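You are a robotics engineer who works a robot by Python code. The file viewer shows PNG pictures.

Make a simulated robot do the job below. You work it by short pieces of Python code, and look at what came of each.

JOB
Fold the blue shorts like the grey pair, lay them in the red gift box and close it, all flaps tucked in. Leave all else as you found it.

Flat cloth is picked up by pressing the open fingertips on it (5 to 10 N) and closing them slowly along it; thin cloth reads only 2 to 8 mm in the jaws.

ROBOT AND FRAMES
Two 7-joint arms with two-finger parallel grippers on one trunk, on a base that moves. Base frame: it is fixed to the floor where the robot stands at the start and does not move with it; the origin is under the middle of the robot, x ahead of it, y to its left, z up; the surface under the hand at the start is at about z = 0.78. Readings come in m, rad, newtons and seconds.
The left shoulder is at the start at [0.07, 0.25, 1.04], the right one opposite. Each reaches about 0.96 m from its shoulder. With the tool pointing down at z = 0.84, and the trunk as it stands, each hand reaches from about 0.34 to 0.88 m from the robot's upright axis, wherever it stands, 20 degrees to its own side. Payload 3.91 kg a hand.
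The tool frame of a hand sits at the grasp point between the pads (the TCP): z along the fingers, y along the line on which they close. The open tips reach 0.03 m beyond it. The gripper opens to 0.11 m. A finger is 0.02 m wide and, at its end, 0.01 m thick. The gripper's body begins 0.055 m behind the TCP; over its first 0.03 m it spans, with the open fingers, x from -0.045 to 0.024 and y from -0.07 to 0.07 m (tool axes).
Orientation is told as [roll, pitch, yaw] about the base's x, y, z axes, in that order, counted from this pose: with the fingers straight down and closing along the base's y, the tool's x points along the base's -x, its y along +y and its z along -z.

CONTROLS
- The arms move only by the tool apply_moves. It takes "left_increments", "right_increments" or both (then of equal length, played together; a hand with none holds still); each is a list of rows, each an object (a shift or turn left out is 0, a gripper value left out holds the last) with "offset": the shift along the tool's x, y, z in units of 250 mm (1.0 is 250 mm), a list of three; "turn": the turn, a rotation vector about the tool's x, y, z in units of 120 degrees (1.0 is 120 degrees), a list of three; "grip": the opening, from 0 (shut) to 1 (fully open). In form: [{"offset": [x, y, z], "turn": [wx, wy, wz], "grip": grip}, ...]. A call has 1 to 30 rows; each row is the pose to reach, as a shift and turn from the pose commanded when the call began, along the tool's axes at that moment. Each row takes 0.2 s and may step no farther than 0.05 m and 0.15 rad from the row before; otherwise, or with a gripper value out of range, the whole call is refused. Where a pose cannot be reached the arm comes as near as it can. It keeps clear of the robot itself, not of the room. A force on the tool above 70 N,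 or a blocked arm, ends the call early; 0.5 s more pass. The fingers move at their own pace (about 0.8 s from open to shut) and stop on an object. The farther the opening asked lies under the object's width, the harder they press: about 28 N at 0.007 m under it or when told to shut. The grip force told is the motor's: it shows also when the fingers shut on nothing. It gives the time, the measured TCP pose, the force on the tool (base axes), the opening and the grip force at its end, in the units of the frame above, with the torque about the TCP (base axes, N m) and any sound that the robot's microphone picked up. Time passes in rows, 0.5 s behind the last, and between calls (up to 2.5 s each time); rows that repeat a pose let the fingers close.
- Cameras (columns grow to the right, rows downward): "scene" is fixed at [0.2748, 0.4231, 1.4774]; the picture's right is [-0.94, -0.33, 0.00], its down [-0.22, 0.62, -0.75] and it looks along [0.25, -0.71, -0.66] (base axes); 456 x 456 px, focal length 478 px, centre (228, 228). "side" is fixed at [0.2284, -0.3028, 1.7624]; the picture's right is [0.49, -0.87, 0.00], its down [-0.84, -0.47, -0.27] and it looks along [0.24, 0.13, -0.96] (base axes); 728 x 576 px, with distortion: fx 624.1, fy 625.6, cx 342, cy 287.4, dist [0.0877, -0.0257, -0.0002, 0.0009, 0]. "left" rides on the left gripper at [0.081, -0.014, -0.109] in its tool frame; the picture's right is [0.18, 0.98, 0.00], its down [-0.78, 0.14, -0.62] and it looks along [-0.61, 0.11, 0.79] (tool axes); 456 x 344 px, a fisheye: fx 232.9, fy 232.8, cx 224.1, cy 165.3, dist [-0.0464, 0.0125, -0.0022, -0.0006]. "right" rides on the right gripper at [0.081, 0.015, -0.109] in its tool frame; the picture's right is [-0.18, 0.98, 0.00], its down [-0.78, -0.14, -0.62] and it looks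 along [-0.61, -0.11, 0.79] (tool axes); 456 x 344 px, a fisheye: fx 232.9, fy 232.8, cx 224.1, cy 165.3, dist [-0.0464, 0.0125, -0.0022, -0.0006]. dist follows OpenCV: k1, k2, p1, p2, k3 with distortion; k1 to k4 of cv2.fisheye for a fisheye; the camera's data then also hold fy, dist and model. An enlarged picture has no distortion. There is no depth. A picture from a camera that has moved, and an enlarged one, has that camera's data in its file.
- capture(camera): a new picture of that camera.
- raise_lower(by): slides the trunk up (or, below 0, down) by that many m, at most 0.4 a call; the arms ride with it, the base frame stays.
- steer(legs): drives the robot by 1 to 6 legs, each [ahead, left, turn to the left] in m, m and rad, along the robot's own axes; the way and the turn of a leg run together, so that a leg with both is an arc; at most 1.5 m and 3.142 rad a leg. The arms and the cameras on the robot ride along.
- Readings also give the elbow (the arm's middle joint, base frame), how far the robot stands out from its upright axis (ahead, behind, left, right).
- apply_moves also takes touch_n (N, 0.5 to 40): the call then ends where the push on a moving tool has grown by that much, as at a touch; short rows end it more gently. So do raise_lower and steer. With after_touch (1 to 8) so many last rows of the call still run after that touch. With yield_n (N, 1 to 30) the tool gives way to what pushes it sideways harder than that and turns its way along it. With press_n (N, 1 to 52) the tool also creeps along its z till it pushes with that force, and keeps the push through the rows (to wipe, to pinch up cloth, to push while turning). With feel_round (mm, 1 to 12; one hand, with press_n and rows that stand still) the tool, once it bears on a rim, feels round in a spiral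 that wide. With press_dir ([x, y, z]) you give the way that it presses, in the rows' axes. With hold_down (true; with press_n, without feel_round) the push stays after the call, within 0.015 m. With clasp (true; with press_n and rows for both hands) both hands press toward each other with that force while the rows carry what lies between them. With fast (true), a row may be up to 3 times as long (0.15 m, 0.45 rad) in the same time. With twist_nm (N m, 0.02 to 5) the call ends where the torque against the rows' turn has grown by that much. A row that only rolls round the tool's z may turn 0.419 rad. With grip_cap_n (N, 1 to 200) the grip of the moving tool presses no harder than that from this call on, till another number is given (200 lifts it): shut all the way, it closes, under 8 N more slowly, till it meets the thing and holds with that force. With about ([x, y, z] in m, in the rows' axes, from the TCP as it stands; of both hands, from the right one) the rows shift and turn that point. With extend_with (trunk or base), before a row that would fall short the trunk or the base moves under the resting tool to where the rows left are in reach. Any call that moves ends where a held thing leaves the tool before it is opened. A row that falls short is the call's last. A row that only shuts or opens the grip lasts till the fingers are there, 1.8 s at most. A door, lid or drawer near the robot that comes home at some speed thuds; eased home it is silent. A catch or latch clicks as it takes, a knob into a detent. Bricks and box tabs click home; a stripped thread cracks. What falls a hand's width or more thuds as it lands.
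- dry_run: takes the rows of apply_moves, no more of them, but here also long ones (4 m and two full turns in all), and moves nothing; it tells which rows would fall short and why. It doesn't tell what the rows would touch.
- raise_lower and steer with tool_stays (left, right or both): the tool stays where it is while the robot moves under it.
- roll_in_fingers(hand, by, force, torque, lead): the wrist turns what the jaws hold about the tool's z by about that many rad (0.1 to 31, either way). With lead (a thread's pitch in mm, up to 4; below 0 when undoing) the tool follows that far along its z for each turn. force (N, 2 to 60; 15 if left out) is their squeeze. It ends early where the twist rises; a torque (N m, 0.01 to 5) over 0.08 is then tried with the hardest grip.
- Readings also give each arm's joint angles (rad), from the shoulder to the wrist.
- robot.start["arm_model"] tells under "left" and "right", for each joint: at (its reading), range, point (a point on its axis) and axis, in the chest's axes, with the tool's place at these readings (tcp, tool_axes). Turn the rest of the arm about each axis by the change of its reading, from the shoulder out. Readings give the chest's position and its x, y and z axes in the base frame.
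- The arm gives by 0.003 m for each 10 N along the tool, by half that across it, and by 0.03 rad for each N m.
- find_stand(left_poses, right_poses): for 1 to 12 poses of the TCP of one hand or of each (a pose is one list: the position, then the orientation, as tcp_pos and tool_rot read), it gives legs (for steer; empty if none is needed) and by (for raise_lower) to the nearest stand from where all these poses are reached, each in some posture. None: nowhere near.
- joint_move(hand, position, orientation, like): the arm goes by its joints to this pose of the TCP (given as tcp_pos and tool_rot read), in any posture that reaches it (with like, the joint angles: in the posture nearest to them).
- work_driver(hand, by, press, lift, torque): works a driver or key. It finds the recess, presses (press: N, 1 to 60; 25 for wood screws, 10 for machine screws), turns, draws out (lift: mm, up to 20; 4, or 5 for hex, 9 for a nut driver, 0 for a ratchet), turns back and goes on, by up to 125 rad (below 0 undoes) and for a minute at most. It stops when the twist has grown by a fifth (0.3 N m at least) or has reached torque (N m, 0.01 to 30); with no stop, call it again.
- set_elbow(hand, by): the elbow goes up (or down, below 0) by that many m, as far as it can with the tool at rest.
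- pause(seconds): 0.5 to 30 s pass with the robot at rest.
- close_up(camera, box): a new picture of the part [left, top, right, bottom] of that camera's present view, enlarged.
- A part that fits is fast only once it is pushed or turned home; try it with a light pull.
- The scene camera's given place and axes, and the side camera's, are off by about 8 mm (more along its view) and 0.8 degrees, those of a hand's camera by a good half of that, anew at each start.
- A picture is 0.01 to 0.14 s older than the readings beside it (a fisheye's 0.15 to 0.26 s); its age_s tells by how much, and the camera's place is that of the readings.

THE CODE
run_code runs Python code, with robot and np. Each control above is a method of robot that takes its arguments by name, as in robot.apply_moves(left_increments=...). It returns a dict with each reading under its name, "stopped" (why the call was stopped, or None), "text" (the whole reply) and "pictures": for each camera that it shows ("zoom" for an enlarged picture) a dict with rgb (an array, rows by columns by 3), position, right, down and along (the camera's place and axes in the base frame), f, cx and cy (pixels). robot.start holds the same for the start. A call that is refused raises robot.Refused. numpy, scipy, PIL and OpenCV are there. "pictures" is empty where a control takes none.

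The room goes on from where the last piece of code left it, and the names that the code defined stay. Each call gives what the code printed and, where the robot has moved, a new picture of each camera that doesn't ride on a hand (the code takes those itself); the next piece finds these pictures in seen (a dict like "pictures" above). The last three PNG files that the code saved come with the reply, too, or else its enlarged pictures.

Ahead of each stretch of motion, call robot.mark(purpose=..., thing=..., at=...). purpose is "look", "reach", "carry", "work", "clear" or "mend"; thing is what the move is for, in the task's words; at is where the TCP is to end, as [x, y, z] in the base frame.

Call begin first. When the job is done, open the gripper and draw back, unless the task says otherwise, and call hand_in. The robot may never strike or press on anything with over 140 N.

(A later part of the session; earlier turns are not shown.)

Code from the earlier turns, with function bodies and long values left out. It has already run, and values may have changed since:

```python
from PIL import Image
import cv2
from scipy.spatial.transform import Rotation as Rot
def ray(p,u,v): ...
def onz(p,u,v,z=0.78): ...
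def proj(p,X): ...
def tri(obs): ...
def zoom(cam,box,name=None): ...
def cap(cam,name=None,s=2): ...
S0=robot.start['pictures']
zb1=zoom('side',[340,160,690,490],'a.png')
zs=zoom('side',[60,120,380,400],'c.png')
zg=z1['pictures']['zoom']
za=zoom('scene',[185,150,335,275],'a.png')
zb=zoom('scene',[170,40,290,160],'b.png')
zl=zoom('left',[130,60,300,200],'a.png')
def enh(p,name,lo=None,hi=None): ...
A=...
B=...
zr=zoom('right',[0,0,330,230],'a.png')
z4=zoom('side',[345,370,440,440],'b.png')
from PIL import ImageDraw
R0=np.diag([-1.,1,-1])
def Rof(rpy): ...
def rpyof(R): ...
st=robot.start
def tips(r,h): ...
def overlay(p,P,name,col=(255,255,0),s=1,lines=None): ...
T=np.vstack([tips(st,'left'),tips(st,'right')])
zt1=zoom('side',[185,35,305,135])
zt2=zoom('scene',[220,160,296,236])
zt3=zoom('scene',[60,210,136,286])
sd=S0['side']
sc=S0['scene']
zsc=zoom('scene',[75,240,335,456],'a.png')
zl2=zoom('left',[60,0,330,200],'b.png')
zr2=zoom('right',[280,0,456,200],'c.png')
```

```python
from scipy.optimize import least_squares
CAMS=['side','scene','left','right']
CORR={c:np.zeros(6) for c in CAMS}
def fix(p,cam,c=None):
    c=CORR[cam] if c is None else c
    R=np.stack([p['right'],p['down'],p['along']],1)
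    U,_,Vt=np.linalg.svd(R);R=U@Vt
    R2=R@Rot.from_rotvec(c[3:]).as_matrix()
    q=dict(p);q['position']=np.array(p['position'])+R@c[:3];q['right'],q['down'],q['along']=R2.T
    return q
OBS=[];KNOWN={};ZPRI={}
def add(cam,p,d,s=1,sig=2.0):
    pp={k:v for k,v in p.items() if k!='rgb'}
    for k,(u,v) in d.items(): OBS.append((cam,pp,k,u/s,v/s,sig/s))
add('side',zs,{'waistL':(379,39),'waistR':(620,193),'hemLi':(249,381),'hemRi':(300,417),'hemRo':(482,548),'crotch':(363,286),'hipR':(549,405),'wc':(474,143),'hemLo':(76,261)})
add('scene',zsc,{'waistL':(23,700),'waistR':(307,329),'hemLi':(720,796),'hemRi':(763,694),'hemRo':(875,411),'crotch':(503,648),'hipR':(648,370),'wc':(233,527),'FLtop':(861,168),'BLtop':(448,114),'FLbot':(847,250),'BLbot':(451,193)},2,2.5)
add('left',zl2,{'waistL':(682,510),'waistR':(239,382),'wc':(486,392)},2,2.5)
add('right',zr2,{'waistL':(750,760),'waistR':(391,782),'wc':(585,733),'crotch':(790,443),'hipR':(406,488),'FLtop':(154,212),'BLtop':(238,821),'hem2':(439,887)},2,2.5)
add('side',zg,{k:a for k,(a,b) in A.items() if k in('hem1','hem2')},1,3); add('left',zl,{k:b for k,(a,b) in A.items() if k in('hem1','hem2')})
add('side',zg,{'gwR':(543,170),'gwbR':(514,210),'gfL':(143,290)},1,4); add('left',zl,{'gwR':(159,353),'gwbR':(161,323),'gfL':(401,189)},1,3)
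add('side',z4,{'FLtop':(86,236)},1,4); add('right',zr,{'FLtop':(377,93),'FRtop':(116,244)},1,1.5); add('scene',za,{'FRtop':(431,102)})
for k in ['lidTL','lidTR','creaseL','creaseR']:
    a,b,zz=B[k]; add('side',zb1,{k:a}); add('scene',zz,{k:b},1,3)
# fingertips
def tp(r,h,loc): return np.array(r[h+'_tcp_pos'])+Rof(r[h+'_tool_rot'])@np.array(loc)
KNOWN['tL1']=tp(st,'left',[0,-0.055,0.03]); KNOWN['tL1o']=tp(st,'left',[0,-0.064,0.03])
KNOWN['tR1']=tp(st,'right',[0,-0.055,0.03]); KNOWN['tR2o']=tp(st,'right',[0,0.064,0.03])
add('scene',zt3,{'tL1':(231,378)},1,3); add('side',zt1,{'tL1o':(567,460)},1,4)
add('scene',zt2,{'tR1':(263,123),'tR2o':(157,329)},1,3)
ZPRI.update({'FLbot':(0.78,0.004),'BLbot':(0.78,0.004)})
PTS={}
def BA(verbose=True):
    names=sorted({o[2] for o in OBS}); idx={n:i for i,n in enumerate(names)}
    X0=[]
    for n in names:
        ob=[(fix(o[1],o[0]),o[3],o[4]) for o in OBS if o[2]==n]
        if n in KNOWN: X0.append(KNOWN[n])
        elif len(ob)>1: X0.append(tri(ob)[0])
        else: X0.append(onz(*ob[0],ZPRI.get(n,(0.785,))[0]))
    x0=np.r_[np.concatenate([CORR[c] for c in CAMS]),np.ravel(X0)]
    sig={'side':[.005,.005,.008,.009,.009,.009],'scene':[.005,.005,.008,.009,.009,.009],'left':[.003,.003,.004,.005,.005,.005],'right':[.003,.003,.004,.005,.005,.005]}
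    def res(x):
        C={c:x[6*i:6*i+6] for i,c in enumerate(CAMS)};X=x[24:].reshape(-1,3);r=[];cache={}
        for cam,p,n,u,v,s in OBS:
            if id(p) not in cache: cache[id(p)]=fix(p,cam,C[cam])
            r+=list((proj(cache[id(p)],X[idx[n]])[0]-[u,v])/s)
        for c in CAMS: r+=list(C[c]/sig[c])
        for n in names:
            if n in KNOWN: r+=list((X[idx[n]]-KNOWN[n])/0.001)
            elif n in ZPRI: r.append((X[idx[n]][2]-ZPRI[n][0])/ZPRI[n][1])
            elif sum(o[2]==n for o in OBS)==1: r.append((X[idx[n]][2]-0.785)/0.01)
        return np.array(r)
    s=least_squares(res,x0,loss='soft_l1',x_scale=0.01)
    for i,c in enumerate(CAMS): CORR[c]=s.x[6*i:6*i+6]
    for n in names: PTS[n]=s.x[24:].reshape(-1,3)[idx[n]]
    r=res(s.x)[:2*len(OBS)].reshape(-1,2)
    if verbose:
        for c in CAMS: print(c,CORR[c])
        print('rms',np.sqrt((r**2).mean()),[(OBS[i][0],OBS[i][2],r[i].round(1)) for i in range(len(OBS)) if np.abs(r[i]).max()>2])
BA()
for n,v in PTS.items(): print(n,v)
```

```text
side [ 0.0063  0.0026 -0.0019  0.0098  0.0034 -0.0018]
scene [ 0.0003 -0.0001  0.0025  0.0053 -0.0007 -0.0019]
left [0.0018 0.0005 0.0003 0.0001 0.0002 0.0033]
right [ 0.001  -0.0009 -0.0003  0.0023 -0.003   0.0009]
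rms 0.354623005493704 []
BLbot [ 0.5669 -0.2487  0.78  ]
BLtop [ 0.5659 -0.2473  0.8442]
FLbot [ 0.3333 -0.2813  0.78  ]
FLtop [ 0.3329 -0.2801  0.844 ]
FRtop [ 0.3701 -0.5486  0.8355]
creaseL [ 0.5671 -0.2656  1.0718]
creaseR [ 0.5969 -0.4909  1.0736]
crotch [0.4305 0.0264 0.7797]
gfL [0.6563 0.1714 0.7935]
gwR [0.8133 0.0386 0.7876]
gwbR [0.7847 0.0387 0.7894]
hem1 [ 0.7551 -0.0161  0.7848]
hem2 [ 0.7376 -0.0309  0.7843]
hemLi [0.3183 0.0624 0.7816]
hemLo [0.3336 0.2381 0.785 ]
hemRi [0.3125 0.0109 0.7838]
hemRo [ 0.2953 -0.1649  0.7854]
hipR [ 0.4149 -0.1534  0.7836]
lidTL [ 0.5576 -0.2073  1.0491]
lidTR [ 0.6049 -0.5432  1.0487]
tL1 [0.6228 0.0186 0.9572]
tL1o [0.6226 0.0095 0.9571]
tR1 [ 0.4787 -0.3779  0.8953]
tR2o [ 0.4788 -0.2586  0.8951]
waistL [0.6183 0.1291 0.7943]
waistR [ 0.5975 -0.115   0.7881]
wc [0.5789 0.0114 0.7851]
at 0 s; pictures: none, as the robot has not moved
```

```python
from scipy.interpolate import CubicSpline, PchipInterpolator
from scipy.spatial.transform import Slerp, RotationSpline
LAST=dict(robot.start)
def pose(h,r=None):
    r=LAST if r is None else r
    return np.array(r[h+'_tcp_pos'],float),Rof(r[h+'_tool_rot'])
def rows_of(h,P,base=None):
    p0,Rr=pose(h) if base is None else base
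    out=[]
    for p,R,g in P:
        d={'offset':[float(x) for x in Rr.T@(np.array(p)-p0)/0.25],'turn':[float(x) for x in Rot.from_matrix(Rr.T@R).as_rotvec()/np.radians(120)]}
        if g is not None: d['grip']=float(np.clip(g/0.11,0,1))
        out.append(d)
    return out
def path(W,n=None,step=0.04,ang=0.12,ease=True,ts=None):
    """W: list of (pos,R,grip[m] or None), first = start. Smooth path through them, start excluded."""
    P=np.array([w[0] for w in W],float);Rs=Rot.from_matrix([w[1] for w in W])
    seg=[max(np.linalg.norm(P[i+1]-P[i])/step,(Rs[i].inv()*Rs[i+1]).magnitude()/ang,1e-3) for i in range(len(W)-1)]
    t=np.r_[0,np.cumsum(seg)] if ts is None else np.array(ts,float)
    fp=PchipInterpolator(t,P) if len(W)>2 else (lambda s:P[0]+(P[1]-P[0])*(s/t[-1])); sl=Slerp(t,Rs)
    G=[w[2] for w in W]
    auto=n is None
    if auto: n=max(1,int(np.ceil(sum(seg)*(1.25 if ease else 1))))
    while True:
        s=np.arange(1,n+1)/n
        if ease: s=0.45*s+0.55*(s*s*(3-2*s))
        s=np.clip(s*t[-1],0,t[-1])
        out=[(np.array(fp(x)),sl(x).as_matrix(),None if any(g is None for g in G) else float(np.interp(x,t,G))) for x in s]
        Q=[W[0]]+out
        ok=all(np.linalg.norm(Q[i+1][0]-Q[i][0])<0.048 and Rot.from_matrix(Q[i][1].T@Q[i+1][1]).magnitude()<0.143 for i in range(n))
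        if ok or not auto: return out
        n+=1
def show(r):
    if r.get('stopped'): print('STOPPED:',r['stopped'])
    for h in('left','right'):
        print(h,'p',r[h+'_tcp_pos'],'rot',r[h+'_tool_rot'],'F',r[h+'_wrist_force'],'T',r[h+'_wrist_torque'],'w',r[h+'_gripper_width'],r[h+'_gripper_force'],'elb',r[h+'_elbow'],'q',r[h+'_joint angles'])
    known=('time','left_','right_','trunk travel','robot x','stands out','chest')
    for line in r['text'].split('\n'):
        if not line.startswith(known): print('  >',line)
    print('t',r['time'],'base',r['robot x, y, heading'],'chest',r['chest position'])
def upd(r,quiet=False):
    global LAST
    LAST=r
    if not quiet: show(r)
    return r
def kwrows(L,R,bl=None,br=None):
    kw={}
    if L is not None and R is not None:
        n=max(len(L),len(R));L=list(L)+[L[-1]]*(n-len(L));R=list(R)+[R[-1]]*(n-len(R))
    if L is not None: kw['left_increments']=rows_of('left',L,bl)
    if R is not None: kw['right_increments']=rows_of('right',R,br)
    return kw
def move(L=None,R=None,quiet=False,bl=None,br=None,**k): return upd(robot.apply_moves(**kwrows(L,R,bl,br),**k),quiet)
def dry(L=None,R=None):
    r=robot.dry_run(**kwrows(L,R)); print(r['text']); return r
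def Ry(yaw_deg,roll=0,pitch=0):
    return Rot.from_euler('z',yaw_deg,degrees=True).as_matrix()@Rot.from_euler('xy',[roll,pitch],degrees=True).as_matrix()@R0
V=lambda *a:np.array(a,float)
# shorts frame: a toward waist, b to the left
wC=(PTS['waistL']+PTS['waistR'])/2;hC=(PTS['hemLi']+PTS['hemRi'])/2
a=(wC-hC)*[1,1,0];Ls=np.linalg.norm(a);a/=Ls;b=np.cross([0,0,1],a);YS=np.degrees(np.arctan2(a[1],a[0]));O=hC*[1,1,0]
print(Ls,YS,O)
def SH(s,t,z): return O+a*s+b*t+V(0,0,z)
for k in['waistL','waistR','hemLo','hemLi','hemRi','hemRo','hipR','crotch','wc']: print(k,(PTS[k]-O)@a,(PTS[k]-O)@b)
Rs=Ry(YS)
Lp=[(SH(0.272,-0.1,0.88),Rs,None),(SH(0.272,-0.1,0.81),Rs,None),(SH(0.272,-0.06,0.87),Rs,None),(SH(0.272,0,0.89),Rs,None),(SH(0.272,0.06,0.87),Rs,None),(SH(0.272,0.085,0.82),Rs,None)]
Rp=[(SH(0.025,-0.18,0.92),Rs,None),(SH(0.025,-0.18,0.81),Rs,None),(SH(0.025,-0.12,0.92),Rs,None),(SH(0.025,0,0.97),Rs,None),(SH(0.025,0.12,0.92),Rs,None),(SH(0.025,0.165,0.82),Rs,None)]
r=dry(Lp,Rp); print(r.keys())
fs=robot.find_stand(left_poses=[list(p)+list(rpyof(R)) for p,R,g in Lp],right_poses=[list(p)+list(rpyof(R)) for p,R,g in Rp]); print(fs)
```

```text
0.29400706149916894 -5.7861095581439494 [0.3154 0.0367 0.    ]
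waistL 0.2920650876699571 0.12249385361416074
waistR 0.29594903532838085 -0.12249385361416072
hemLo -0.002171329325510094 0.20226437901505162
hemLi 0.0002609688559824436 0.025950678824597406
hemRi -0.0002609688559824984 -0.02595067882459742
hemRo 0.0002766605338524934 -0.20251251314525606
hipR 0.11816939602304175 -0.17904222547903134
crotch 0.11551625900284748 0.0013847659572871417
wc 0.2647349053068061 0.0014439363043816061
right hand would fall short: row 2 (row 2: joint 4 at its end (1 is at the shoulder); short by 0.073 m and 0.0 rad; another posture of the arm reaches the last pose; with extend_with the robot looks for a place from which the rows are in reach)
dict_keys(['stopped', 'text', 'right hand would fall short', 'pictures'])
{'stopped': None, 'text': 'legs: []\nby: -0.1', 'legs': [], 'by': -0.1, 'pictures': {}}
at 0 s; pictures: scene, side
```

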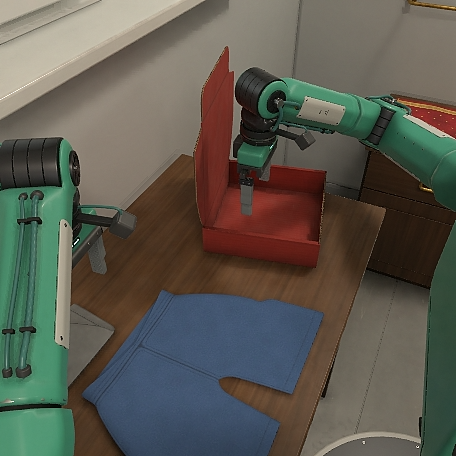

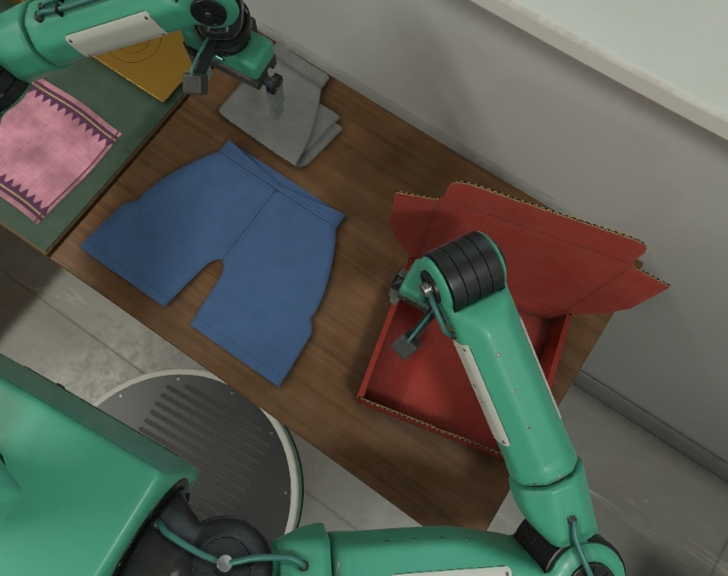

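```python
AM=robot.start['arm_model']
def fk(h,q):
    m=AM[h];T=np.eye(4);pts=[]
    for i in range(7):
        ax=np.array(m['axis'][i]);ax=ax/np.linalg.norm(ax);pt=np.array(m['point'][i])
        pts.append(T[:3,:3]@pt+T[:3,3])
        Rr=Rot.from_rotvec(ax*(q[i]-m['at'][i])).as_matrix();Ti=np.eye(4);Ti[:3,:3]=Rr;Ti[:3,3]=pt-Rr@pt
        T=T@Ti
    return T[:3,:3]@np.array(m['tcp'])+T[:3,3],T[:3,:3]@np.array(m['tool_axes']).T,np.array(pts)
def fkJ(h,q):
    m=AM[h];Rt=np.eye(3);t=np.zeros(3);pts=[];axs=[]
    for i in range(7):
        ax=np.array(m['axis'][i]);ax=ax/np.linalg.norm(ax);pt=np.array(m['point'][i])
        pts.append(Rt@pt+t);axs.append(Rt@ax)
        Rr=cv2.Rodrigues(ax*(q[i]-m['at'][i]))[0]
        t=Rt@(pt-Rr@pt)+t;Rt=Rt@Rr
    p=Rt@np.array(m['tcp'])+t;R=Rt@np.array(m['tool_axes']).T;pts=np.array(pts);axs=np.array(axs)
    return p,R,pts,np.vstack([np.cross(axs,p-pts).T,axs.T])
def ik(h,p,R,q0,it=60,center=0.0):
    rg=np.array(AM[h]['range']);q=np.array(q0,float)
    for _ in range(it):
        pp,RR,pts,J=fkJ(h,q);e=np.r_[p-pp,0.3*cv2.Rodrigues(R@RR.T)[0].ravel()];J=J.copy();J[3:]*=0.3
        if np.linalg.norm(e)<3e-4: break
        for k in range(3):
            dq=J.T@np.linalg.solve(J@J.T+1e-4*np.eye(6),e)
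            bad=((q<=rg[:,0]+1e-6)&(dq<0))|((q>=rg[:,1]-1e-6)&(dq>0))
            if not bad.any(): break
            J[:,bad]=0
        dq*=min(1,0.3/np.abs(dq).max());q=np.clip(q+dq,rg[:,0],rg[:,1])
    return q,np.linalg.norm(e),pts
def segd(a0,a1,b0,b1):
    s=np.linspace(0,1,12)[:,None];A_=a0+(a1-a0)*s;B_=b0+(b1-b0)*s
    return np.linalg.norm(A_[:,None]-B_[None],axis=2).min()
def chestT(bx,by,bh,z): return V(bx,by,z),Rot.from_euler('z',bh).as_matrix()
def simarm(h,P,ch,q0):
    c,Rc=ch;q=np.array(q0);out=[]
    for p,R,g in P:
        q,e,pts=ik(h,Rc.T@(p-c),Rc.T@R,q);out.append((q.copy(),e,np.array([Rc@x+c for x in(pts[1],pts[3],pts[5])]+[p])))
    return out
qL=LAST['left_joint angles'];qR=LAST['right_joint angles']
def test(bx,by,bh,z,Lp,Rp,v=False):
    ch=chestT(bx,by,bh,z);ch0=chestT(0.005,0,0,1.039)
    def st(h):
        p,R=pose(h);return (ch[1]@(p-ch0[0])+ch[0],ch[1]@R,None)
    l=simarm('left',path([st('left')]+Lp[:1],n=6)+Lp[1:],ch,qL)[5:];r=simarm('right',path([st('right')]+Rp[:1],n=6)+Rp[1:],ch,qR)[5:]
    d=[min(segd(A_[2][i],A_[2][i+1],B_[2][j],B_[2][j+1]) for i in range(3) for j in range(3)) for A_,B_ in zip(l,r)]
    print((bx,by,bh,z),'errL %.3f errR %.3f'%(max(x[1] for x in l),max(x[1] for x in r)),'dist',np.round(d,2))
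    if v:
        for x in l+r: print(x[0].round(2),round(x[1],3),x[2][1].round(2))
for c in [(0.005,0,0,1.039),(-0.1,0,0,1.039),(-0.1,0,0,1.15),(-0.1,0.1,-0.2,1.1),(-0.08,0.2,-0.4,1.1),(-0.05,0.3,-0.55,1.1),(-0.1,0.15,-0.3,1.2)]: test(*c,Lp,Rp)
test(0.005,0,0,1.039,Lp,Rp,True)
```

```text
(0.005, 0, 0, 1.039) errL 0.000 errR 0.002 dist [0.26 0.26 0.25 0.22 0.18 0.16]
(-0.1, 0, 0, 1.039) errL 0.000 errR 0.000 dist [0.24 0.24 0.22 0.18 0.12 0.1 ]
(-0.1, 0, 0, 1.15) errL 0.000 errR 0.000 dist [0.24 0.23 0.22 0.17 0.12 0.09]
(-0.1, 0.1, -0.2, 1.1) errL 0.000 errR 0.000 dist [0.25 0.25 0.24 0.2  0.16 0.14]
(-0.08, 0.2, -0.4, 1.1) errL 0.000 errR 0.000 dist [0.26 0.26 0.25 0.22 0.2  0.18]
(-0.05, 0.3, -0.55, 1.1) errL 0.000 errR 0.000 dist [0.26 0.26 0.25 0.24 0.22 0.21]
(-0.1, 0.15, -0.3, 1.2) errL 0.000 errR 0.000 dist [0.25 0.24 0.24 0.21 0.17 0.15]
(0.005, 0, 0, 1.039) errL 0.000 errR 0.002 dist [0.26 0.26 0.25 0.22 0.18 0.16]
[ 1.38  0.04 -1.24  1.42  1.33 -1.85  1.21] 0.0 [0.47 0.25 0.97]
[ 1.29  0.06 -1.31  1.42  1.26 -1.76  1.19] 0.0 [0.46 0.26 0.94]
[ 1.36  0.14 -1.24  1.5   1.33 -1.85  1.19] 0.0 [0.46 0.29 0.96]
[ 1.37  0.27 -1.2   1.58  1.37 -1.88  1.15] 0.0 [0.46 0.34 0.97]
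[ 1.33  0.4  -1.2   1.65  1.36 -1.86  1.08] 0.0 [0.44 0.39 0.96]
[ 1.26  0.46 -1.23  1.67  1.31 -1.79  1.03] 0.0 [0.42 0.41 0.93]
[ 1.27  0.64 -0.99  2.5  -1.39  2.   -1.2 ] 0.0 [ 0.39 -0.47  0.95]
[ 1.01  0.7  -1.17  2.51 -1.8   1.92 -1.36] 0.002 [ 0.34 -0.49  0.88]
[ 1.3   0.44 -1.07  2.41 -1.44  2.01 -1.1 ] 0.0 [ 0.43 -0.4   0.95]
[ 1.46  0.11 -1.12  2.13 -1.43  2.   -1.02] 0.0 [ 0.47 -0.28  1.  ]
[ 1.42 -0.13 -1.28  1.85 -1.63  1.91 -1.1 ] 0.0 [ 0.46 -0.18  0.99]
[ 1.3  -0.19 -1.45  1.73 -1.81  1.77 -1.17] 0.0 [ 0.45 -0.15  0.94]
at 0 s; pictures: none, as the robot has not moved
```

```python
for c in [(0.005,0,0,1.19),(0.005,0,0,1.26),(-0.02,0.1,-0.15,1.19)]: test(*c,Lp,Rp,True)
```

```text
(0.005, 0, 0, 1.19) errL 0.000 errR 0.000 dist [0.26 0.26 0.25 0.21 0.17 0.15]
[ 1.19  0.06 -1.37  1.37  1.16 -1.66  1.16] 0.0 [0.44 0.26 1.05]
[ 1.11  0.05 -1.43  1.29  1.1  -1.55  1.12] 0.0 [0.43 0.25 1.02]
[ 1.17  0.15 -1.37  1.44  1.16 -1.65  1.13] 0.0 [0.44 0.29 1.04]
[ 1.18  0.29 -1.34  1.55  1.2  -1.67  1.09] 0.0 [0.43 0.35 1.05]
[ 1.15  0.41 -1.34  1.59  1.19 -1.63  1.02] 0.0 [0.42 0.39 1.04]
[ 1.09  0.45 -1.37  1.56  1.15 -1.55  0.97] 0.0 [0.4  0.41 1.03]
[ 0.85  0.71 -1.15  2.5  -1.98  1.93 -1.44] 0.0 [ 0.31 -0.49  0.99]
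[ 0.67  0.75 -1.31  2.36 -2.29  1.73 -1.58] 0.0 [ 0.27 -0.51  0.96]
[ 0.86  0.5  -1.18  2.41 -2.01  2.   -1.36] 0.0 [ 0.35 -0.42  0.96]
[ 1.08  0.16 -1.27  2.18 -1.87  2.   -1.16] 0.0 [ 0.43 -0.29  1.01]
[ 1.06 -0.09 -1.4   1.84 -2.02  1.89 -1.23] 0.0 [ 0.42 -0.19  1.  ]
[ 0.96 -0.15 -1.53  1.62 -2.17  1.71 -1.32] 0.0 [ 0.39 -0.17  0.97]
(0.005, 0, 0, 1.26) errL 0.000 errR 0.000 dist [0.26 0.25 0.24 0.21 0.16 0.14]
[ 1.1   0.05 -1.42  1.29  1.09 -1.56  1.11] 0.0 [0.43 0.25 1.08]
[ 1.03  0.02 -1.47  1.18  1.04 -1.45  1.06] 0.0 [0.42 0.24 1.06]
[ 1.09  0.14 -1.42  1.36  1.09 -1.54  1.09] 0.0 [0.43 0.29 1.08]
[ 1.1   0.28 -1.39  1.48  1.13 -1.57  1.06] 0.0 [0.42 0.34 1.09]
[ 1.08  0.4  -1.39  1.52  1.12 -1.52  0.99] 0.0 [0.4  0.39 1.09]
[ 1.02  0.42 -1.42  1.46  1.09 -1.44  0.93] 0.0 [0.39 0.4  1.07]
[ 0.7   0.74 -1.23  2.42 -2.2   1.82 -1.55] 0.0 [ 0.28 -0.5   1.03]
[ 0.56  0.75 -1.35  2.23 -2.43  1.6  -1.66] 0.0 [ 0.24 -0.51  1.  ]
[ 0.7   0.54 -1.24  2.33 -2.23  1.92 -1.49] 0.0 [ 0.31 -0.44  1.  ]
[ 0.88  0.19 -1.3   2.15 -2.11  2.   -1.3 ] 0.0 [ 0.38 -0.3   1.01]
[ 0.87 -0.07 -1.4   1.79 -2.23  1.88 -1.35] 0.0 [ 0.38 -0.2   1.01]
[ 0.79 -0.15 -1.52  1.52 -2.35  1.67 -1.44] 0.0 [ 0.35 -0.17  0.99]
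(-0.02, 0.1, -0.15, 1.19) errL 0.000 errR 0.000 dist [0.26 0.26 0.25 0.22 0.19 0.17]
[ 1.21 -0.01 -1.35  1.17  1.16 -1.63  1.18] 0.0 [0.45 0.26 1.06]
[ 1.14 -0.03 -1.4   1.08  1.11 -1.52  1.14] 0.0 [0.44 0.25 1.03]
[ 1.19  0.09 -1.35  1.27  1.16 -1.63  1.17] 0.0 [0.45 0.3  1.05]
[ 1.2   0.23 -1.32  1.42  1.19 -1.66  1.17] 0.0 [0.46 0.36 1.05]
[ 1.16  0.37 -1.32  1.5   1.19 -1.63  1.12] 0.0 [0.45 0.41 1.04]
[ 1.1   0.41 -1.35  1.48  1.14 -1.55  1.08] 0.0 [0.44 0.43 1.02]
[ 0.85  0.85 -1.06  2.38 -1.93  1.85 -1.83] 0.0 [ 0.18 -0.47  1.02]
[ 0.68  0.85 -1.19  2.25 -2.2   1.66 -1.93] 0.0 [ 0.14 -0.47  0.98]
[ 0.85  0.64 -1.09  2.34 -1.98  1.95 -1.71] 0.0 [ 0.23 -0.42  0.98]
[ 1.06  0.29 -1.21  2.21 -1.87  2.   -1.43] 0.0 [ 0.33 -0.3   1.01]
[ 1.04  0.02 -1.36  1.94 -2.02  1.92 -1.42] 0.0 [ 0.35 -0.2   0.99]
[ 0.94 -0.04 -1.5   1.74 -2.19  1.75 -1.49] 0.0 [ 0.33 -0.17  0.96]
at 0 s; pictures: none, as the robot has not moved
```

```python
def plane(p,q1,q2):
    o,d1=ray(p,*q1);_,d2=ray(p,*q2);n=np.cross(d1,d2);n/=np.linalg.norm(n);return n,n@o
sdF=fix(sd,'side');scF=fix(sc,'scene')
n1,c1=plane(sdF,(475,3),(727,143));n2,c2=plane(scF,(0,119),(230,0))
for y in(0.1,-0.3,-0.5): print('sill edge',y,np.linalg.solve([n1,n2,[0,1,0]],[c1,c2,y]))
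print('table',[onz(sdF,*q) for q in [(52,258),(300,425),(486,530),(612,315),(640,262),(350,88),(188,98)]])
robot.mark(purpose='reach',thing='blue shorts',at=[float(x) for x in SH(0.272,-0.1,0.84)])
r=upd(robot.raise_lower(by=0.17,tool_stays='both'))
```

```text
sill edge 0.1 [0.7843 0.1    1.1633]
sill edge -0.3 [ 0.7645 -0.3     1.1346]
sill edge -0.5 [ 0.7546 -0.5     1.1202]
table [array([0.2972, 0.2677, 0.78  ]), array([ 0.2617, -0.2218,  0.78  ]), array([ 0.2669, -0.5323,  0.78  ]), array([ 0.656 , -0.5702,  0.78  ]), array([ 0.7609, -0.5751,  0.78  ]), array([ 0.8181, -0.0017,  0.78  ]), array([0.6577, 0.2393, 0.78  ])]
left p [0.6225, 0.0733, 0.9869] rot [0.001, 0.001, 0.003] F [0.3, 0.8, -0.8] T [0.01, 0.01, 0.0] w 0.1103 0.1 elb [0.4326, 0.3874, 1.1046] q [1.269, 0.394, -1.22, 1.559, 1.279, -1.791, 1.084]
right p [0.4785, -0.3237, 0.9253] rot [0.001, 0.001, 0.0] F [-1.1, -0.4, 0.0] T [0.01, -0.02, -0.01] w 0.11 0.0 elb [0.2264, -0.594, 1.0801] q [0.826, 1.08, -0.941, 2.091, -1.881, 1.684, -2.257]
t 3.1 base [0.0024, -0.0026, -0.001] chest [0.0052, 0.0, 1.2102]
at 3 s; pictures: scene, side
```

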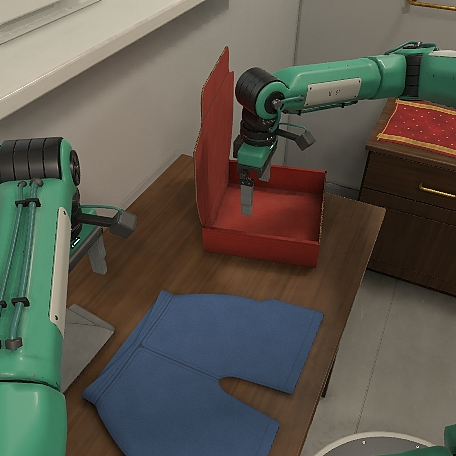

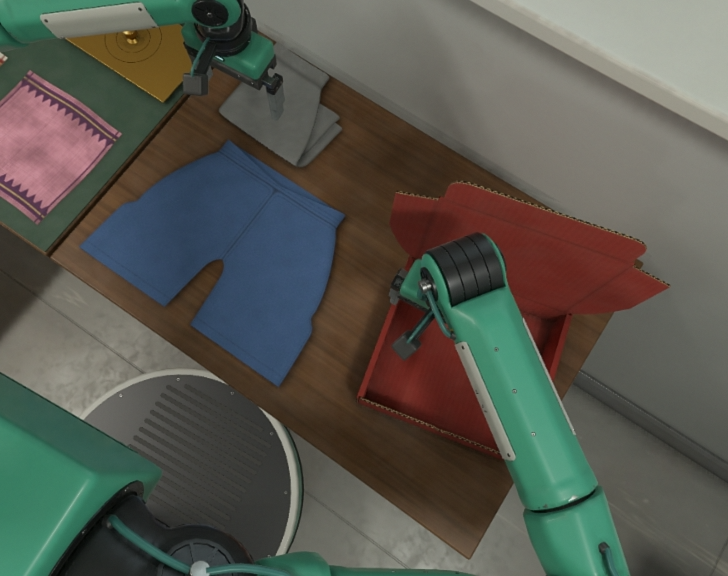

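```python
def cur(h,g=None):
    p,R=pose(h);return (p,R,LAST[h+'_gripper_width'] if g is None else g)
gL=SH(0.270,-0.0975,0.84);gR=SH(0.025,-0.175,0.84)
Lp=path([cur('left',0.11),(SH(0.285,-0.06,0.91),Ry(YS*0.8),0.06),(gL,Rs,0.04)],n=11)
Rp=path([cur('right',0.11),(V(0.37,-0.2,0.915),Ry(YS*0.7),0.06),(gR,Rs,0.04)],n=11)
d=robot.dry_run(**kwrows(Lp+[(SH(0.27,-0.0975,0.81),Rs,None)],Rp+[(SH(0.025,-0.175,0.81),Rs,None)]));print(d['text'])
if 'short' not in d['text'] or 'no row' in d['text'].lower():
    robot.mark(purpose='reach',thing='blue shorts',at=[float(x) for x in gL])
    r=move(Lp,Rp)
    pl=zoom('left',[110,40,340,270],'a.png');pr=zoom('right',[110,40,340,270],'b.png')
```

```text
every row is in reach
left p [0.5731, -0.0844, 0.8418] rot [0.002, 0.003, -0.102] F [-0.4, 0.4, 0.1] T [-0.03, -0.01, 0.02] w 0.0402 0.1 elb [0.4271, 0.2607, 1.0361] q [1.107, 0.073, -1.395, 1.353, 1.086, -1.597, 1.131]
right p [0.3212, -0.1383, 0.8416] rot [-0.003, -0.003, -0.099] F [-0.7, -0.6, -0.5] T [-0.02, -0.01, 0.0] w 0.0399 0.1 elb [0.2774, -0.5003, 0.9749] q [0.714, 0.724, -1.321, 2.379, -2.267, 1.761, -1.541]
  > left joints allow a turn about the tool's z of: [4.189, -2.269]
  > right joints allow a turn about the tool's z of: [4.712, -2.094]
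t 6.4 base [0.0024, -0.0026, -0.001] chest [0.005, 0.0, 1.2102]
at 6 s; pictures: scene, side, a.png, b.png
```

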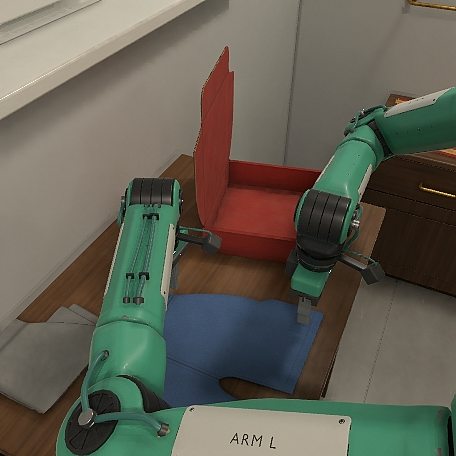

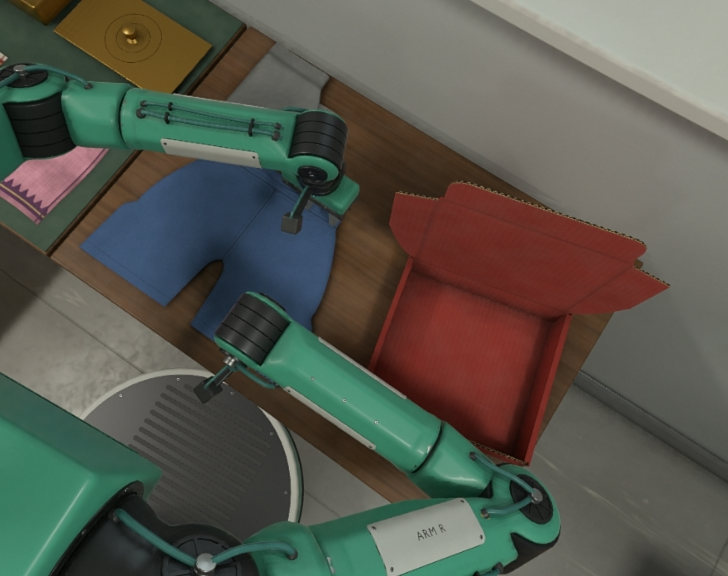

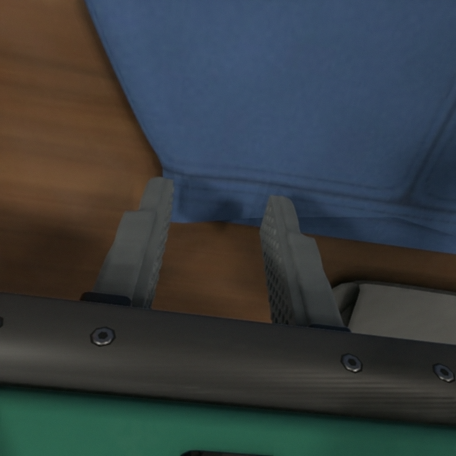

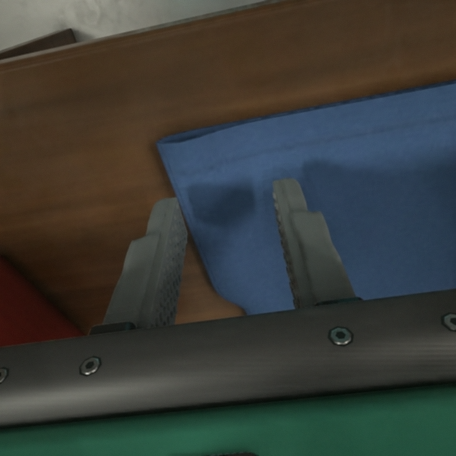

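```python
def land(h,z):
    T=tips(LAST,h).copy();T[:,2]=z;return T
overlay(fix(pl,'left'),np.vstack([land('left',0.785),tips(LAST,'left')]),'a.png',s=2)
overlay(fix(pr,'right'),np.vstack([land('right',0.785),tips(LAST,'right')]),'b.png',s=2)
bx_side=zoom('side',[340,165,690,480],'c.png')
bx_sc=zoom('scene',[185,150,335,275]); bx_sc2=zoom('scene',[150,35,270,155])
bx_l=zoom('left',[0,40,200,280]); bx_r=zoom('right',[0,80,200,320])
gr_sc=zoom('scene',[0,295,120,415])
print(onz(fix(pr,'right'),157,144,0.785),onz(fix(pl,'left'),171,222,0.787))
```

```text
[ 0.2967 -0.1631  0.785 ] [ 0.5988 -0.1084  0.787 ]
at 6 s; pictures: a.png, b.png, c.png
```

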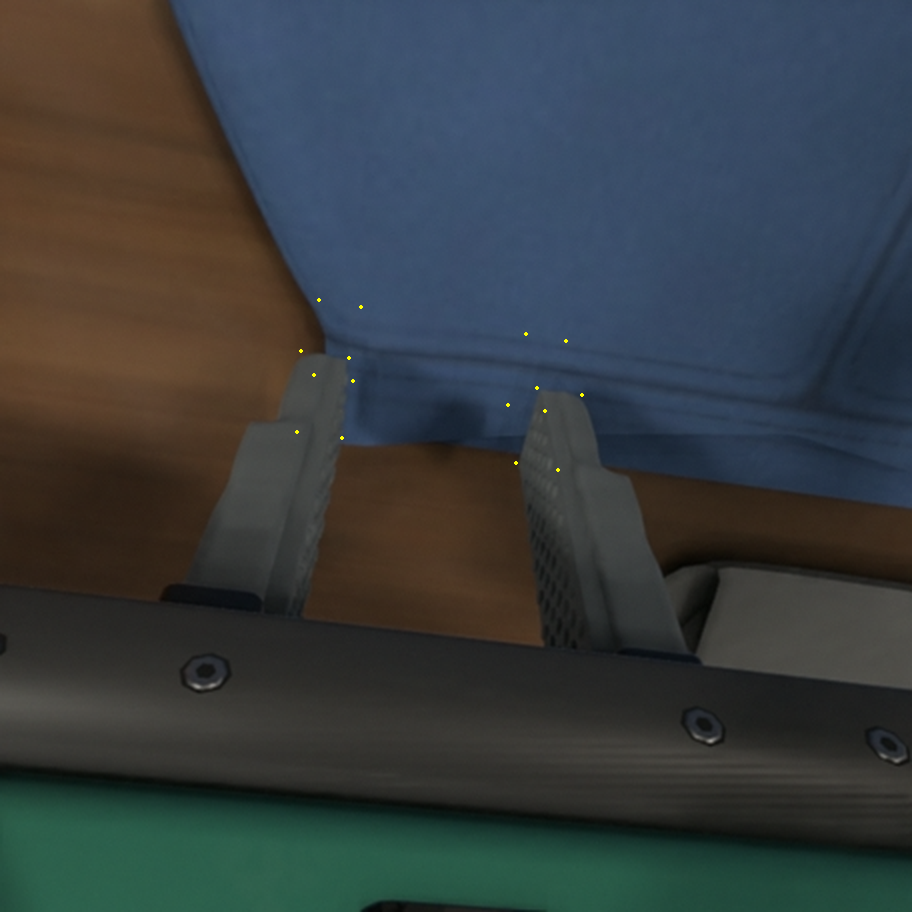

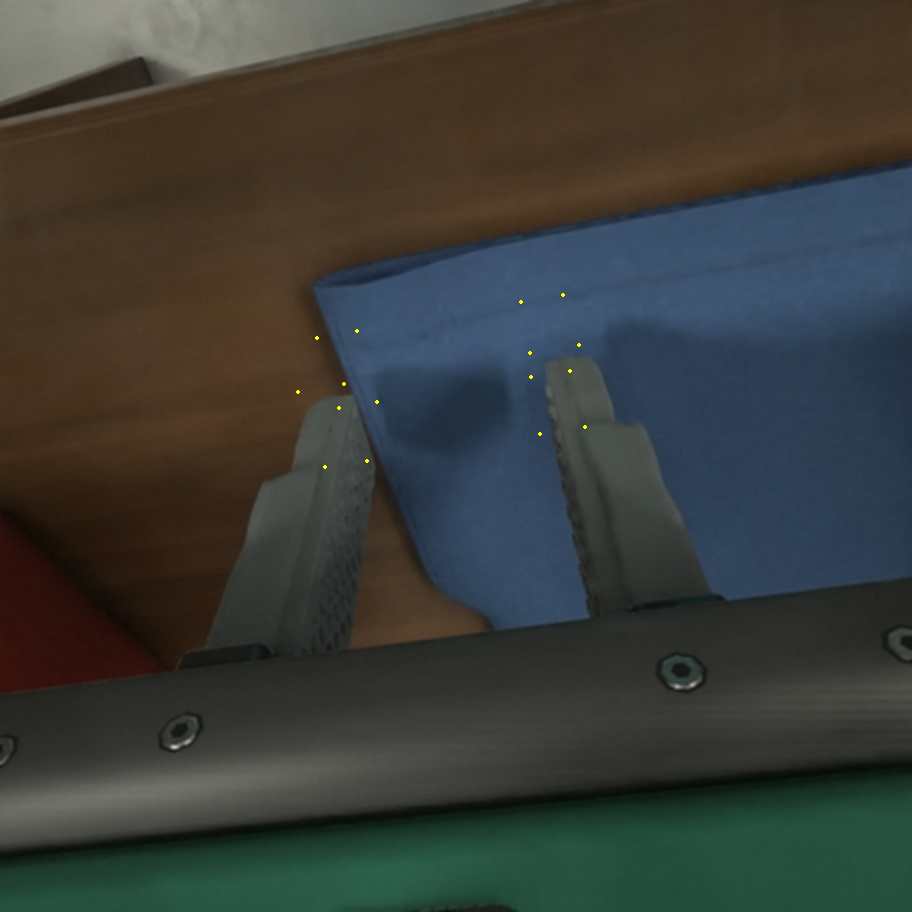

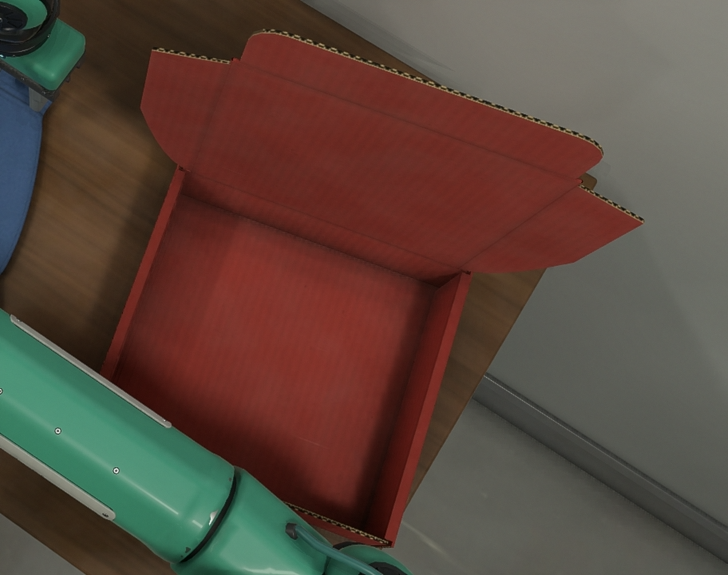

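```python
gL=SH(0.273,-0.094,0.818);gR=SH(0.025,-0.173,0.817)
robot.mark(purpose='reach',thing='blue shorts',at=[float(x) for x in gL])
r=move(path([cur('left',0.04),(gL,Rs,0.04)],n=3),path([cur('right',0.04),(gR,Rs,0.04)],n=3),quiet=True)
def pinch(h,w0,shift,n0=5,n=8,R=None):
    p,Rr=pose(h);R=Rr if R is None else R
    return [(p,R,w0)]*n0+[(p+shift*(i+1)/n,R,w0*(1-(i+1)/n)) for i in range(n)]+[(p+shift,R,0)]*2
robot.mark(purpose='work',thing='blue shorts',at=[float(x) for x in gL+b*0.012])
r=move(pinch('left',0.04,b*0.012),pinch('right',0.04,b*0.012),press_n=7)
pl=zoom('left',[130,50,320,240],'a.png');pr=zoom('right',[130,50,320,240],'b.png')
```

```text
left p [0.5777, -0.0732, 0.8142] rot [-0.007, -0.001, -0.103] F [-0.7, -2.3, 7.1] T [-0.05, 0.07, 0.01] w 0.0071 7.6 elb [0.4246, 0.2659, 1.02] q [1.07, 0.089, -1.401, 1.325, 1.058, -1.548, 1.093]
right p [0.3251, -0.1268, 0.8134] rot [0.0, 0.003, -0.109] F [0.6, -1.9, 6.5] T [-0.03, -0.04, -0.03] w 0.0064 9.4 elb [0.2775, -0.4881, 0.9646] q [0.686, 0.695, -1.356, 2.307, -2.321, 1.712, -1.553]
  > left joints allow a turn about the tool's z of: [4.189, -2.269]
  > right joints allow a turn about the tool's z of: [4.887, -2.094]
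t 10.6 base [0.0024, -0.0026, -0.001] chest [0.0035, -0.0015, 1.2092]
at 11 s; pictures: scene, side, a.png, b.png
```

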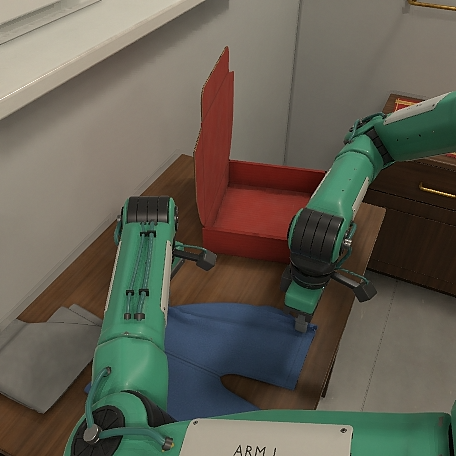

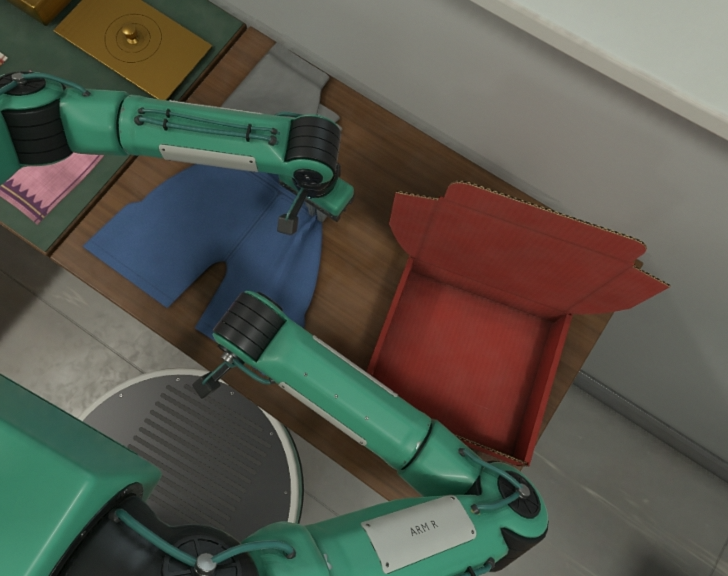

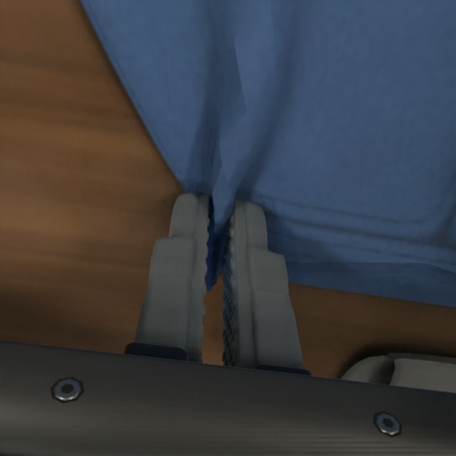

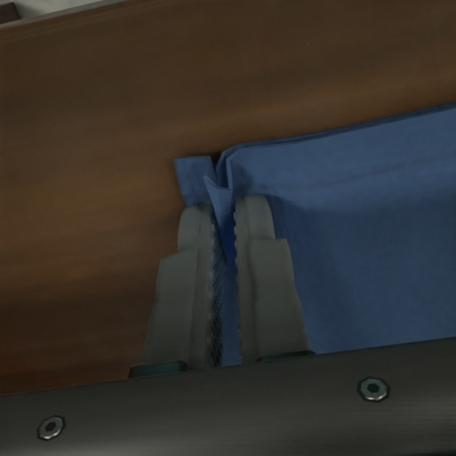

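```python
def st_of(p): return ((p-O)@a,(p-O)@b)
sL,tL=st_of(pose('left')[0]);sR,tR=st_of(pose('right')[0]);print(sL,tL,sR,tR)
tc=-0.006
def arc(s,t0,t1,H,th,tilt):
    c=(t0+t1)/2;r_=(t1-t0)/2
    u=th/np.pi
    R=Ry(YS,roll=-tilt*u*u*(3-2*u))
    tip=SH(s,c-r_*np.cos(th),0.784+H*np.sin(th)+0.012*u)
    return (tip-R[:,2]*0.03,R,0)
print(Ry(0,roll=-20)[:,2])
n=16
us=np.arange(1,n+1)/n; ths=np.radians(155)*(0.4*us+0.6*us*us*(3-2*us))
Lp=[arc(sL,tL,0.062,0.06,th,20) for th in ths];Rp=[arc(sR,tR,0.141,0.128,th,20) for th in ths]
Le=arc(sL,tL,0.07,0.06,np.pi,20);Re=arc(sR,tR,0.16,0.128,np.pi,20)
d=dry(Lp+[Le],Rp+[Re])
qL=LAST['left_joint angles'];qR=LAST['right_joint angles']
test(0.005,0,0,1.21,Lp[:1]+Lp[4::4]+[Lp[-1],Le],Rp[:1]+Rp[4::4]+[Rp[-1],Re]) if False else None
ch=chestT(0.005,0,0,1.21);l=simarm('left',Lp+[Le],ch,qL);r_=simarm('right',Rp+[Re],ch,qR)
print([round(min(segd(A_[2][i],A_[2][i+1],B_[2][j],B_[2][j+1]) for i in range(3) for j in range(3)),2) for A_,B_ in zip(l,r_)]);print(l[-1],r_[-1])
```

```text
0.27203607165451615 -0.08285421582777401 0.026126712854696886 -0.1616470280295335
[ 0.     -0.342  -0.9397]
every row is in reach
[np.float64(0.25), np.float64(0.25), np.float64(0.25), np.float64(0.25), np.float64(0.24), np.float64(0.24), np.float64(0.23), np.float64(0.22), np.float64(0.21), np.float64(0.2), np.float64(0.18), np.float64(0.17), np.float64(0.16), np.float64(0.15), np.float64(0.14), np.float64(0.13), np.float64(0.11)]
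(array([ 0.9303,  0.5273, -1.1814,  1.5547,  1.2744, -1.3405,  0.7862]), np.float64(3.338375867536936e-06), array([[0.0708, 0.2511, 1.2103],
       [0.3608, 0.4362, 1.0052],
       [0.6006, 0.1538, 1.0027],
       [0.5941, 0.0891, 0.8242]])) (array([ 1.06  , -0.3306, -1.6739,  1.3332, -1.9701,  1.8661, -1.3308]), np.float64(4.388987311023554e-05), array([[ 0.0708, -0.2489,  1.2109],
       [ 0.3949, -0.1004,  1.0284],
       [ 0.3652,  0.268 ,  1.0028],
       [ 0.3586,  0.2034,  0.8242]]))
at 11 s; pictures: scene, side
```

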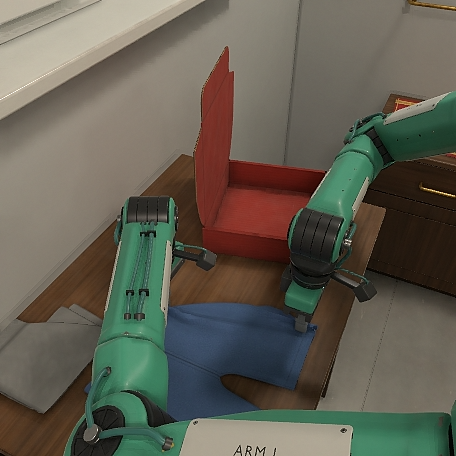

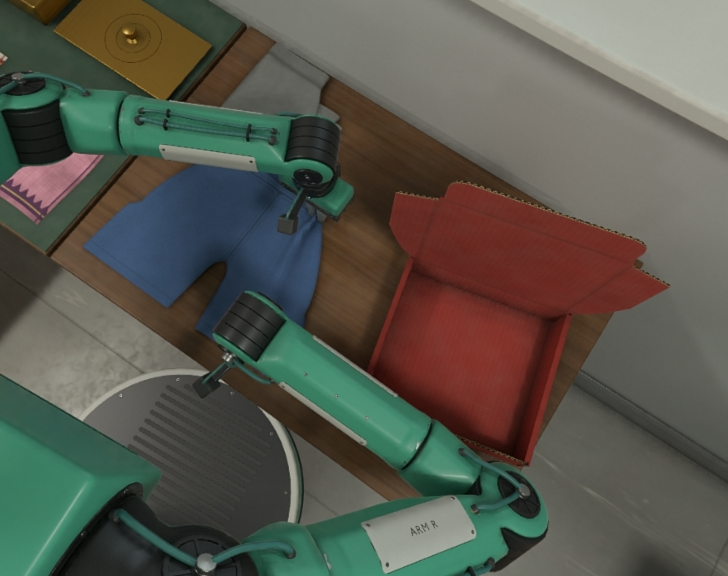

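```python
Lp=[arc(sL,tL,0.062,0.06,th,20) for th in ths];Rp=[arc(sR,tR,0.141,0.128,th,0) for th in ths]
Re=arc(sR,tR,0.16,0.128,np.pi,0)
l=simarm('left',Lp+[Le],ch,qL);r_=simarm('right',Rp+[Re],ch,qR)
print([round(float(min(segd(A_[2][i],A_[2][i+1],B_[2][j],B_[2][j+1]) for i in range(3) for j in range(3))),2) for A_,B_ in zip(l,r_)])
robot.mark(purpose='work',thing='blue shorts',at=[float(x) for x in Rp[-1][0]])
r=move(Lp,Rp)
pl=zoom('left',[80,0,370,290],'a.png');pr=zoom('right',[80,0,370,290],'b.png')
z=zoom('side',[60,120,380,400],'c.png')
```

```text
[0.25, 0.25, 0.25, 0.25, 0.25, 0.24, 0.24, 0.23, 0.22, 0.22, 0.21, 0.2, 0.19, 0.19, 0.18, 0.18, 0.16]
left p [0.5926, 0.0762, 0.8457] rot [-0.327, 0.002, -0.103] F [-2.4, 1.0, -0.1] T [0.06, 0.1, -0.06] w 0.0066 5.9 elb [0.3673, 0.4265, 1.0126] q [0.958, 0.506, -1.169, 1.592, 1.257, -1.398, 0.843]
right p [0.3532, 0.1625, 0.8768] rot [-0.002, -0.001, -0.092] F [2.8, -1.2, -0.2] T [-0.08, -0.07, 0.04] w 0.0046 28.0 elb [0.4354, -0.1991, 1.0577] q [1.176, -0.08, -1.634, 1.777, -1.965, 1.623, -1.19]
  > left joints allow a turn about the tool's z of: [3.84, -2.269]
  > right joints allow a turn about the tool's z of: [4.363, -1.92]
t 14.2 base [0.0024, -0.0026, -0.001] chest [0.0048, 0.002, 1.2107]
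at 14 s; pictures: scene, side, a.png, b.png, c.png
```

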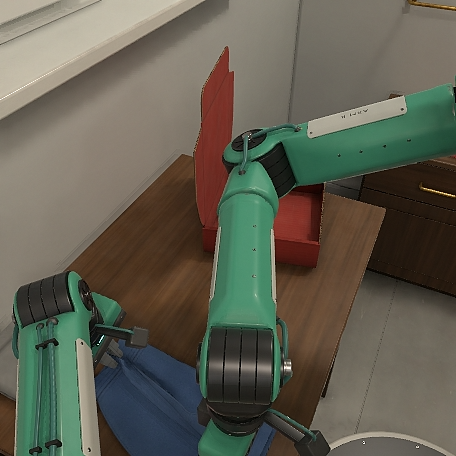

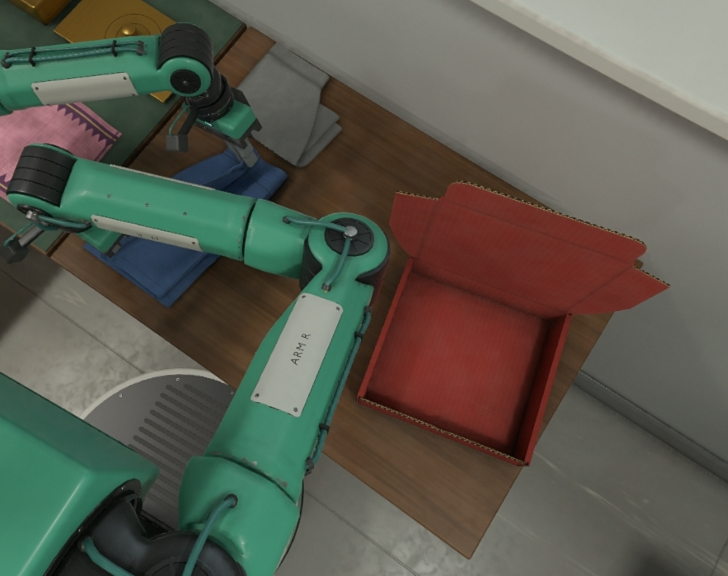

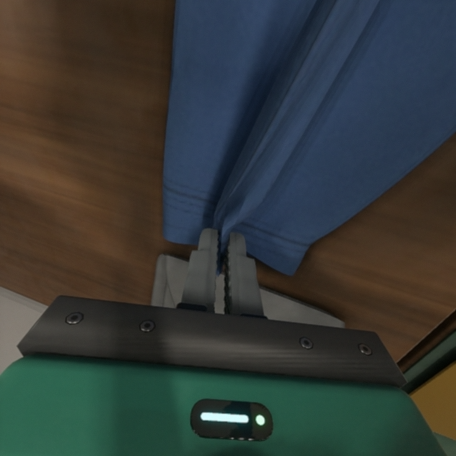

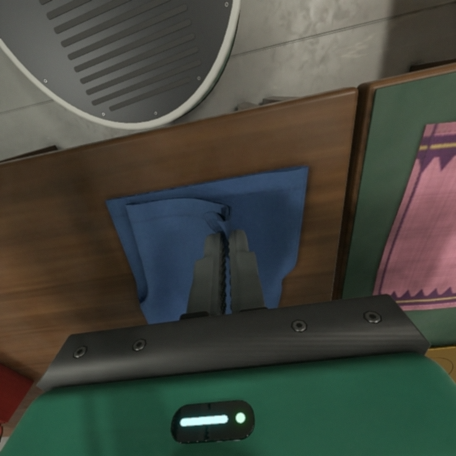

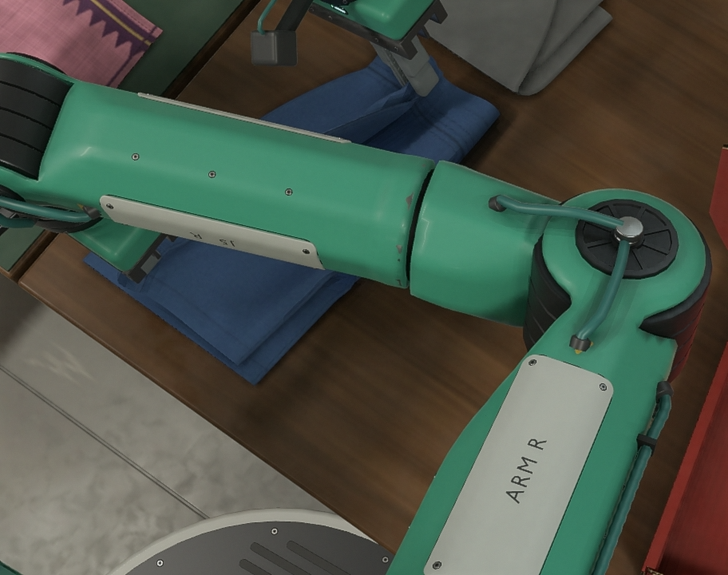

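```python
def stp(p,cam,u,v,z): return np.round(st_of(onz(fix(p,cam),u,v,z)),4)
for k,q,zz in[('botIn',(107,201),.784),('botOut',(308,167),.784),('topIn',(125,205),.79),('crotch',(140,300),.79)]: print(k,stp(pr,'right',*q,zz))
for k,q,zz in[('fold',(164,240),.79),('botW',(294,276),.786),('fold2',(175,0),.79)]: print(k,stp(pl,'left',*q,zz))
for k,q,zz in[('botIn',(255,384),.784),('topIn',(239,364),.79),('foldW',(499,113),.79),('botOut',(83,262),.784)]: print(k,stp(z,'side',*q,zz))
pr2=zoom('right',[150,90,290,230]);pl2=zoom('left',[160,90,300,230])
Image.fromarray(pr2['rgb']).resize((912,912),Image.LANCZOS).save('a.png');Image.fromarray(pl2['rgb']).resize((912,912),Image.LANCZOS).save('b.png')
for h in('left','right'): print(st_of(tp(LAST,h,[0,0,0.03])),tp(LAST,h,[0,0,0.03])[2])
bx_side2=zoom('side',[340,165,690,480],'c.png')
```

```text
botIn [-0.0005  0.0263]
botOut [0.0011 0.2011]
topIn [0.0038 0.0436]
crotch [0.1155 0.0109]
fold [ 0.3053 -0.0026]
botW [0.3001 0.1158]
fold2 [0.1585 0.0014]
botIn [0.0012 0.0197]
topIn [0.0062 0.0379]
foldW [ 0.2971 -0.0003]
botOut [0.0005 0.1977]
(np.float64(0.2717221615059519), np.float64(0.05765079344149376)) 0.8172897504015532
(np.float64(0.024948277478667256), np.float64(0.12895221668171658)) 0.8468000749999488
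at 14 s; pictures: a.png, b.png, c.png
```

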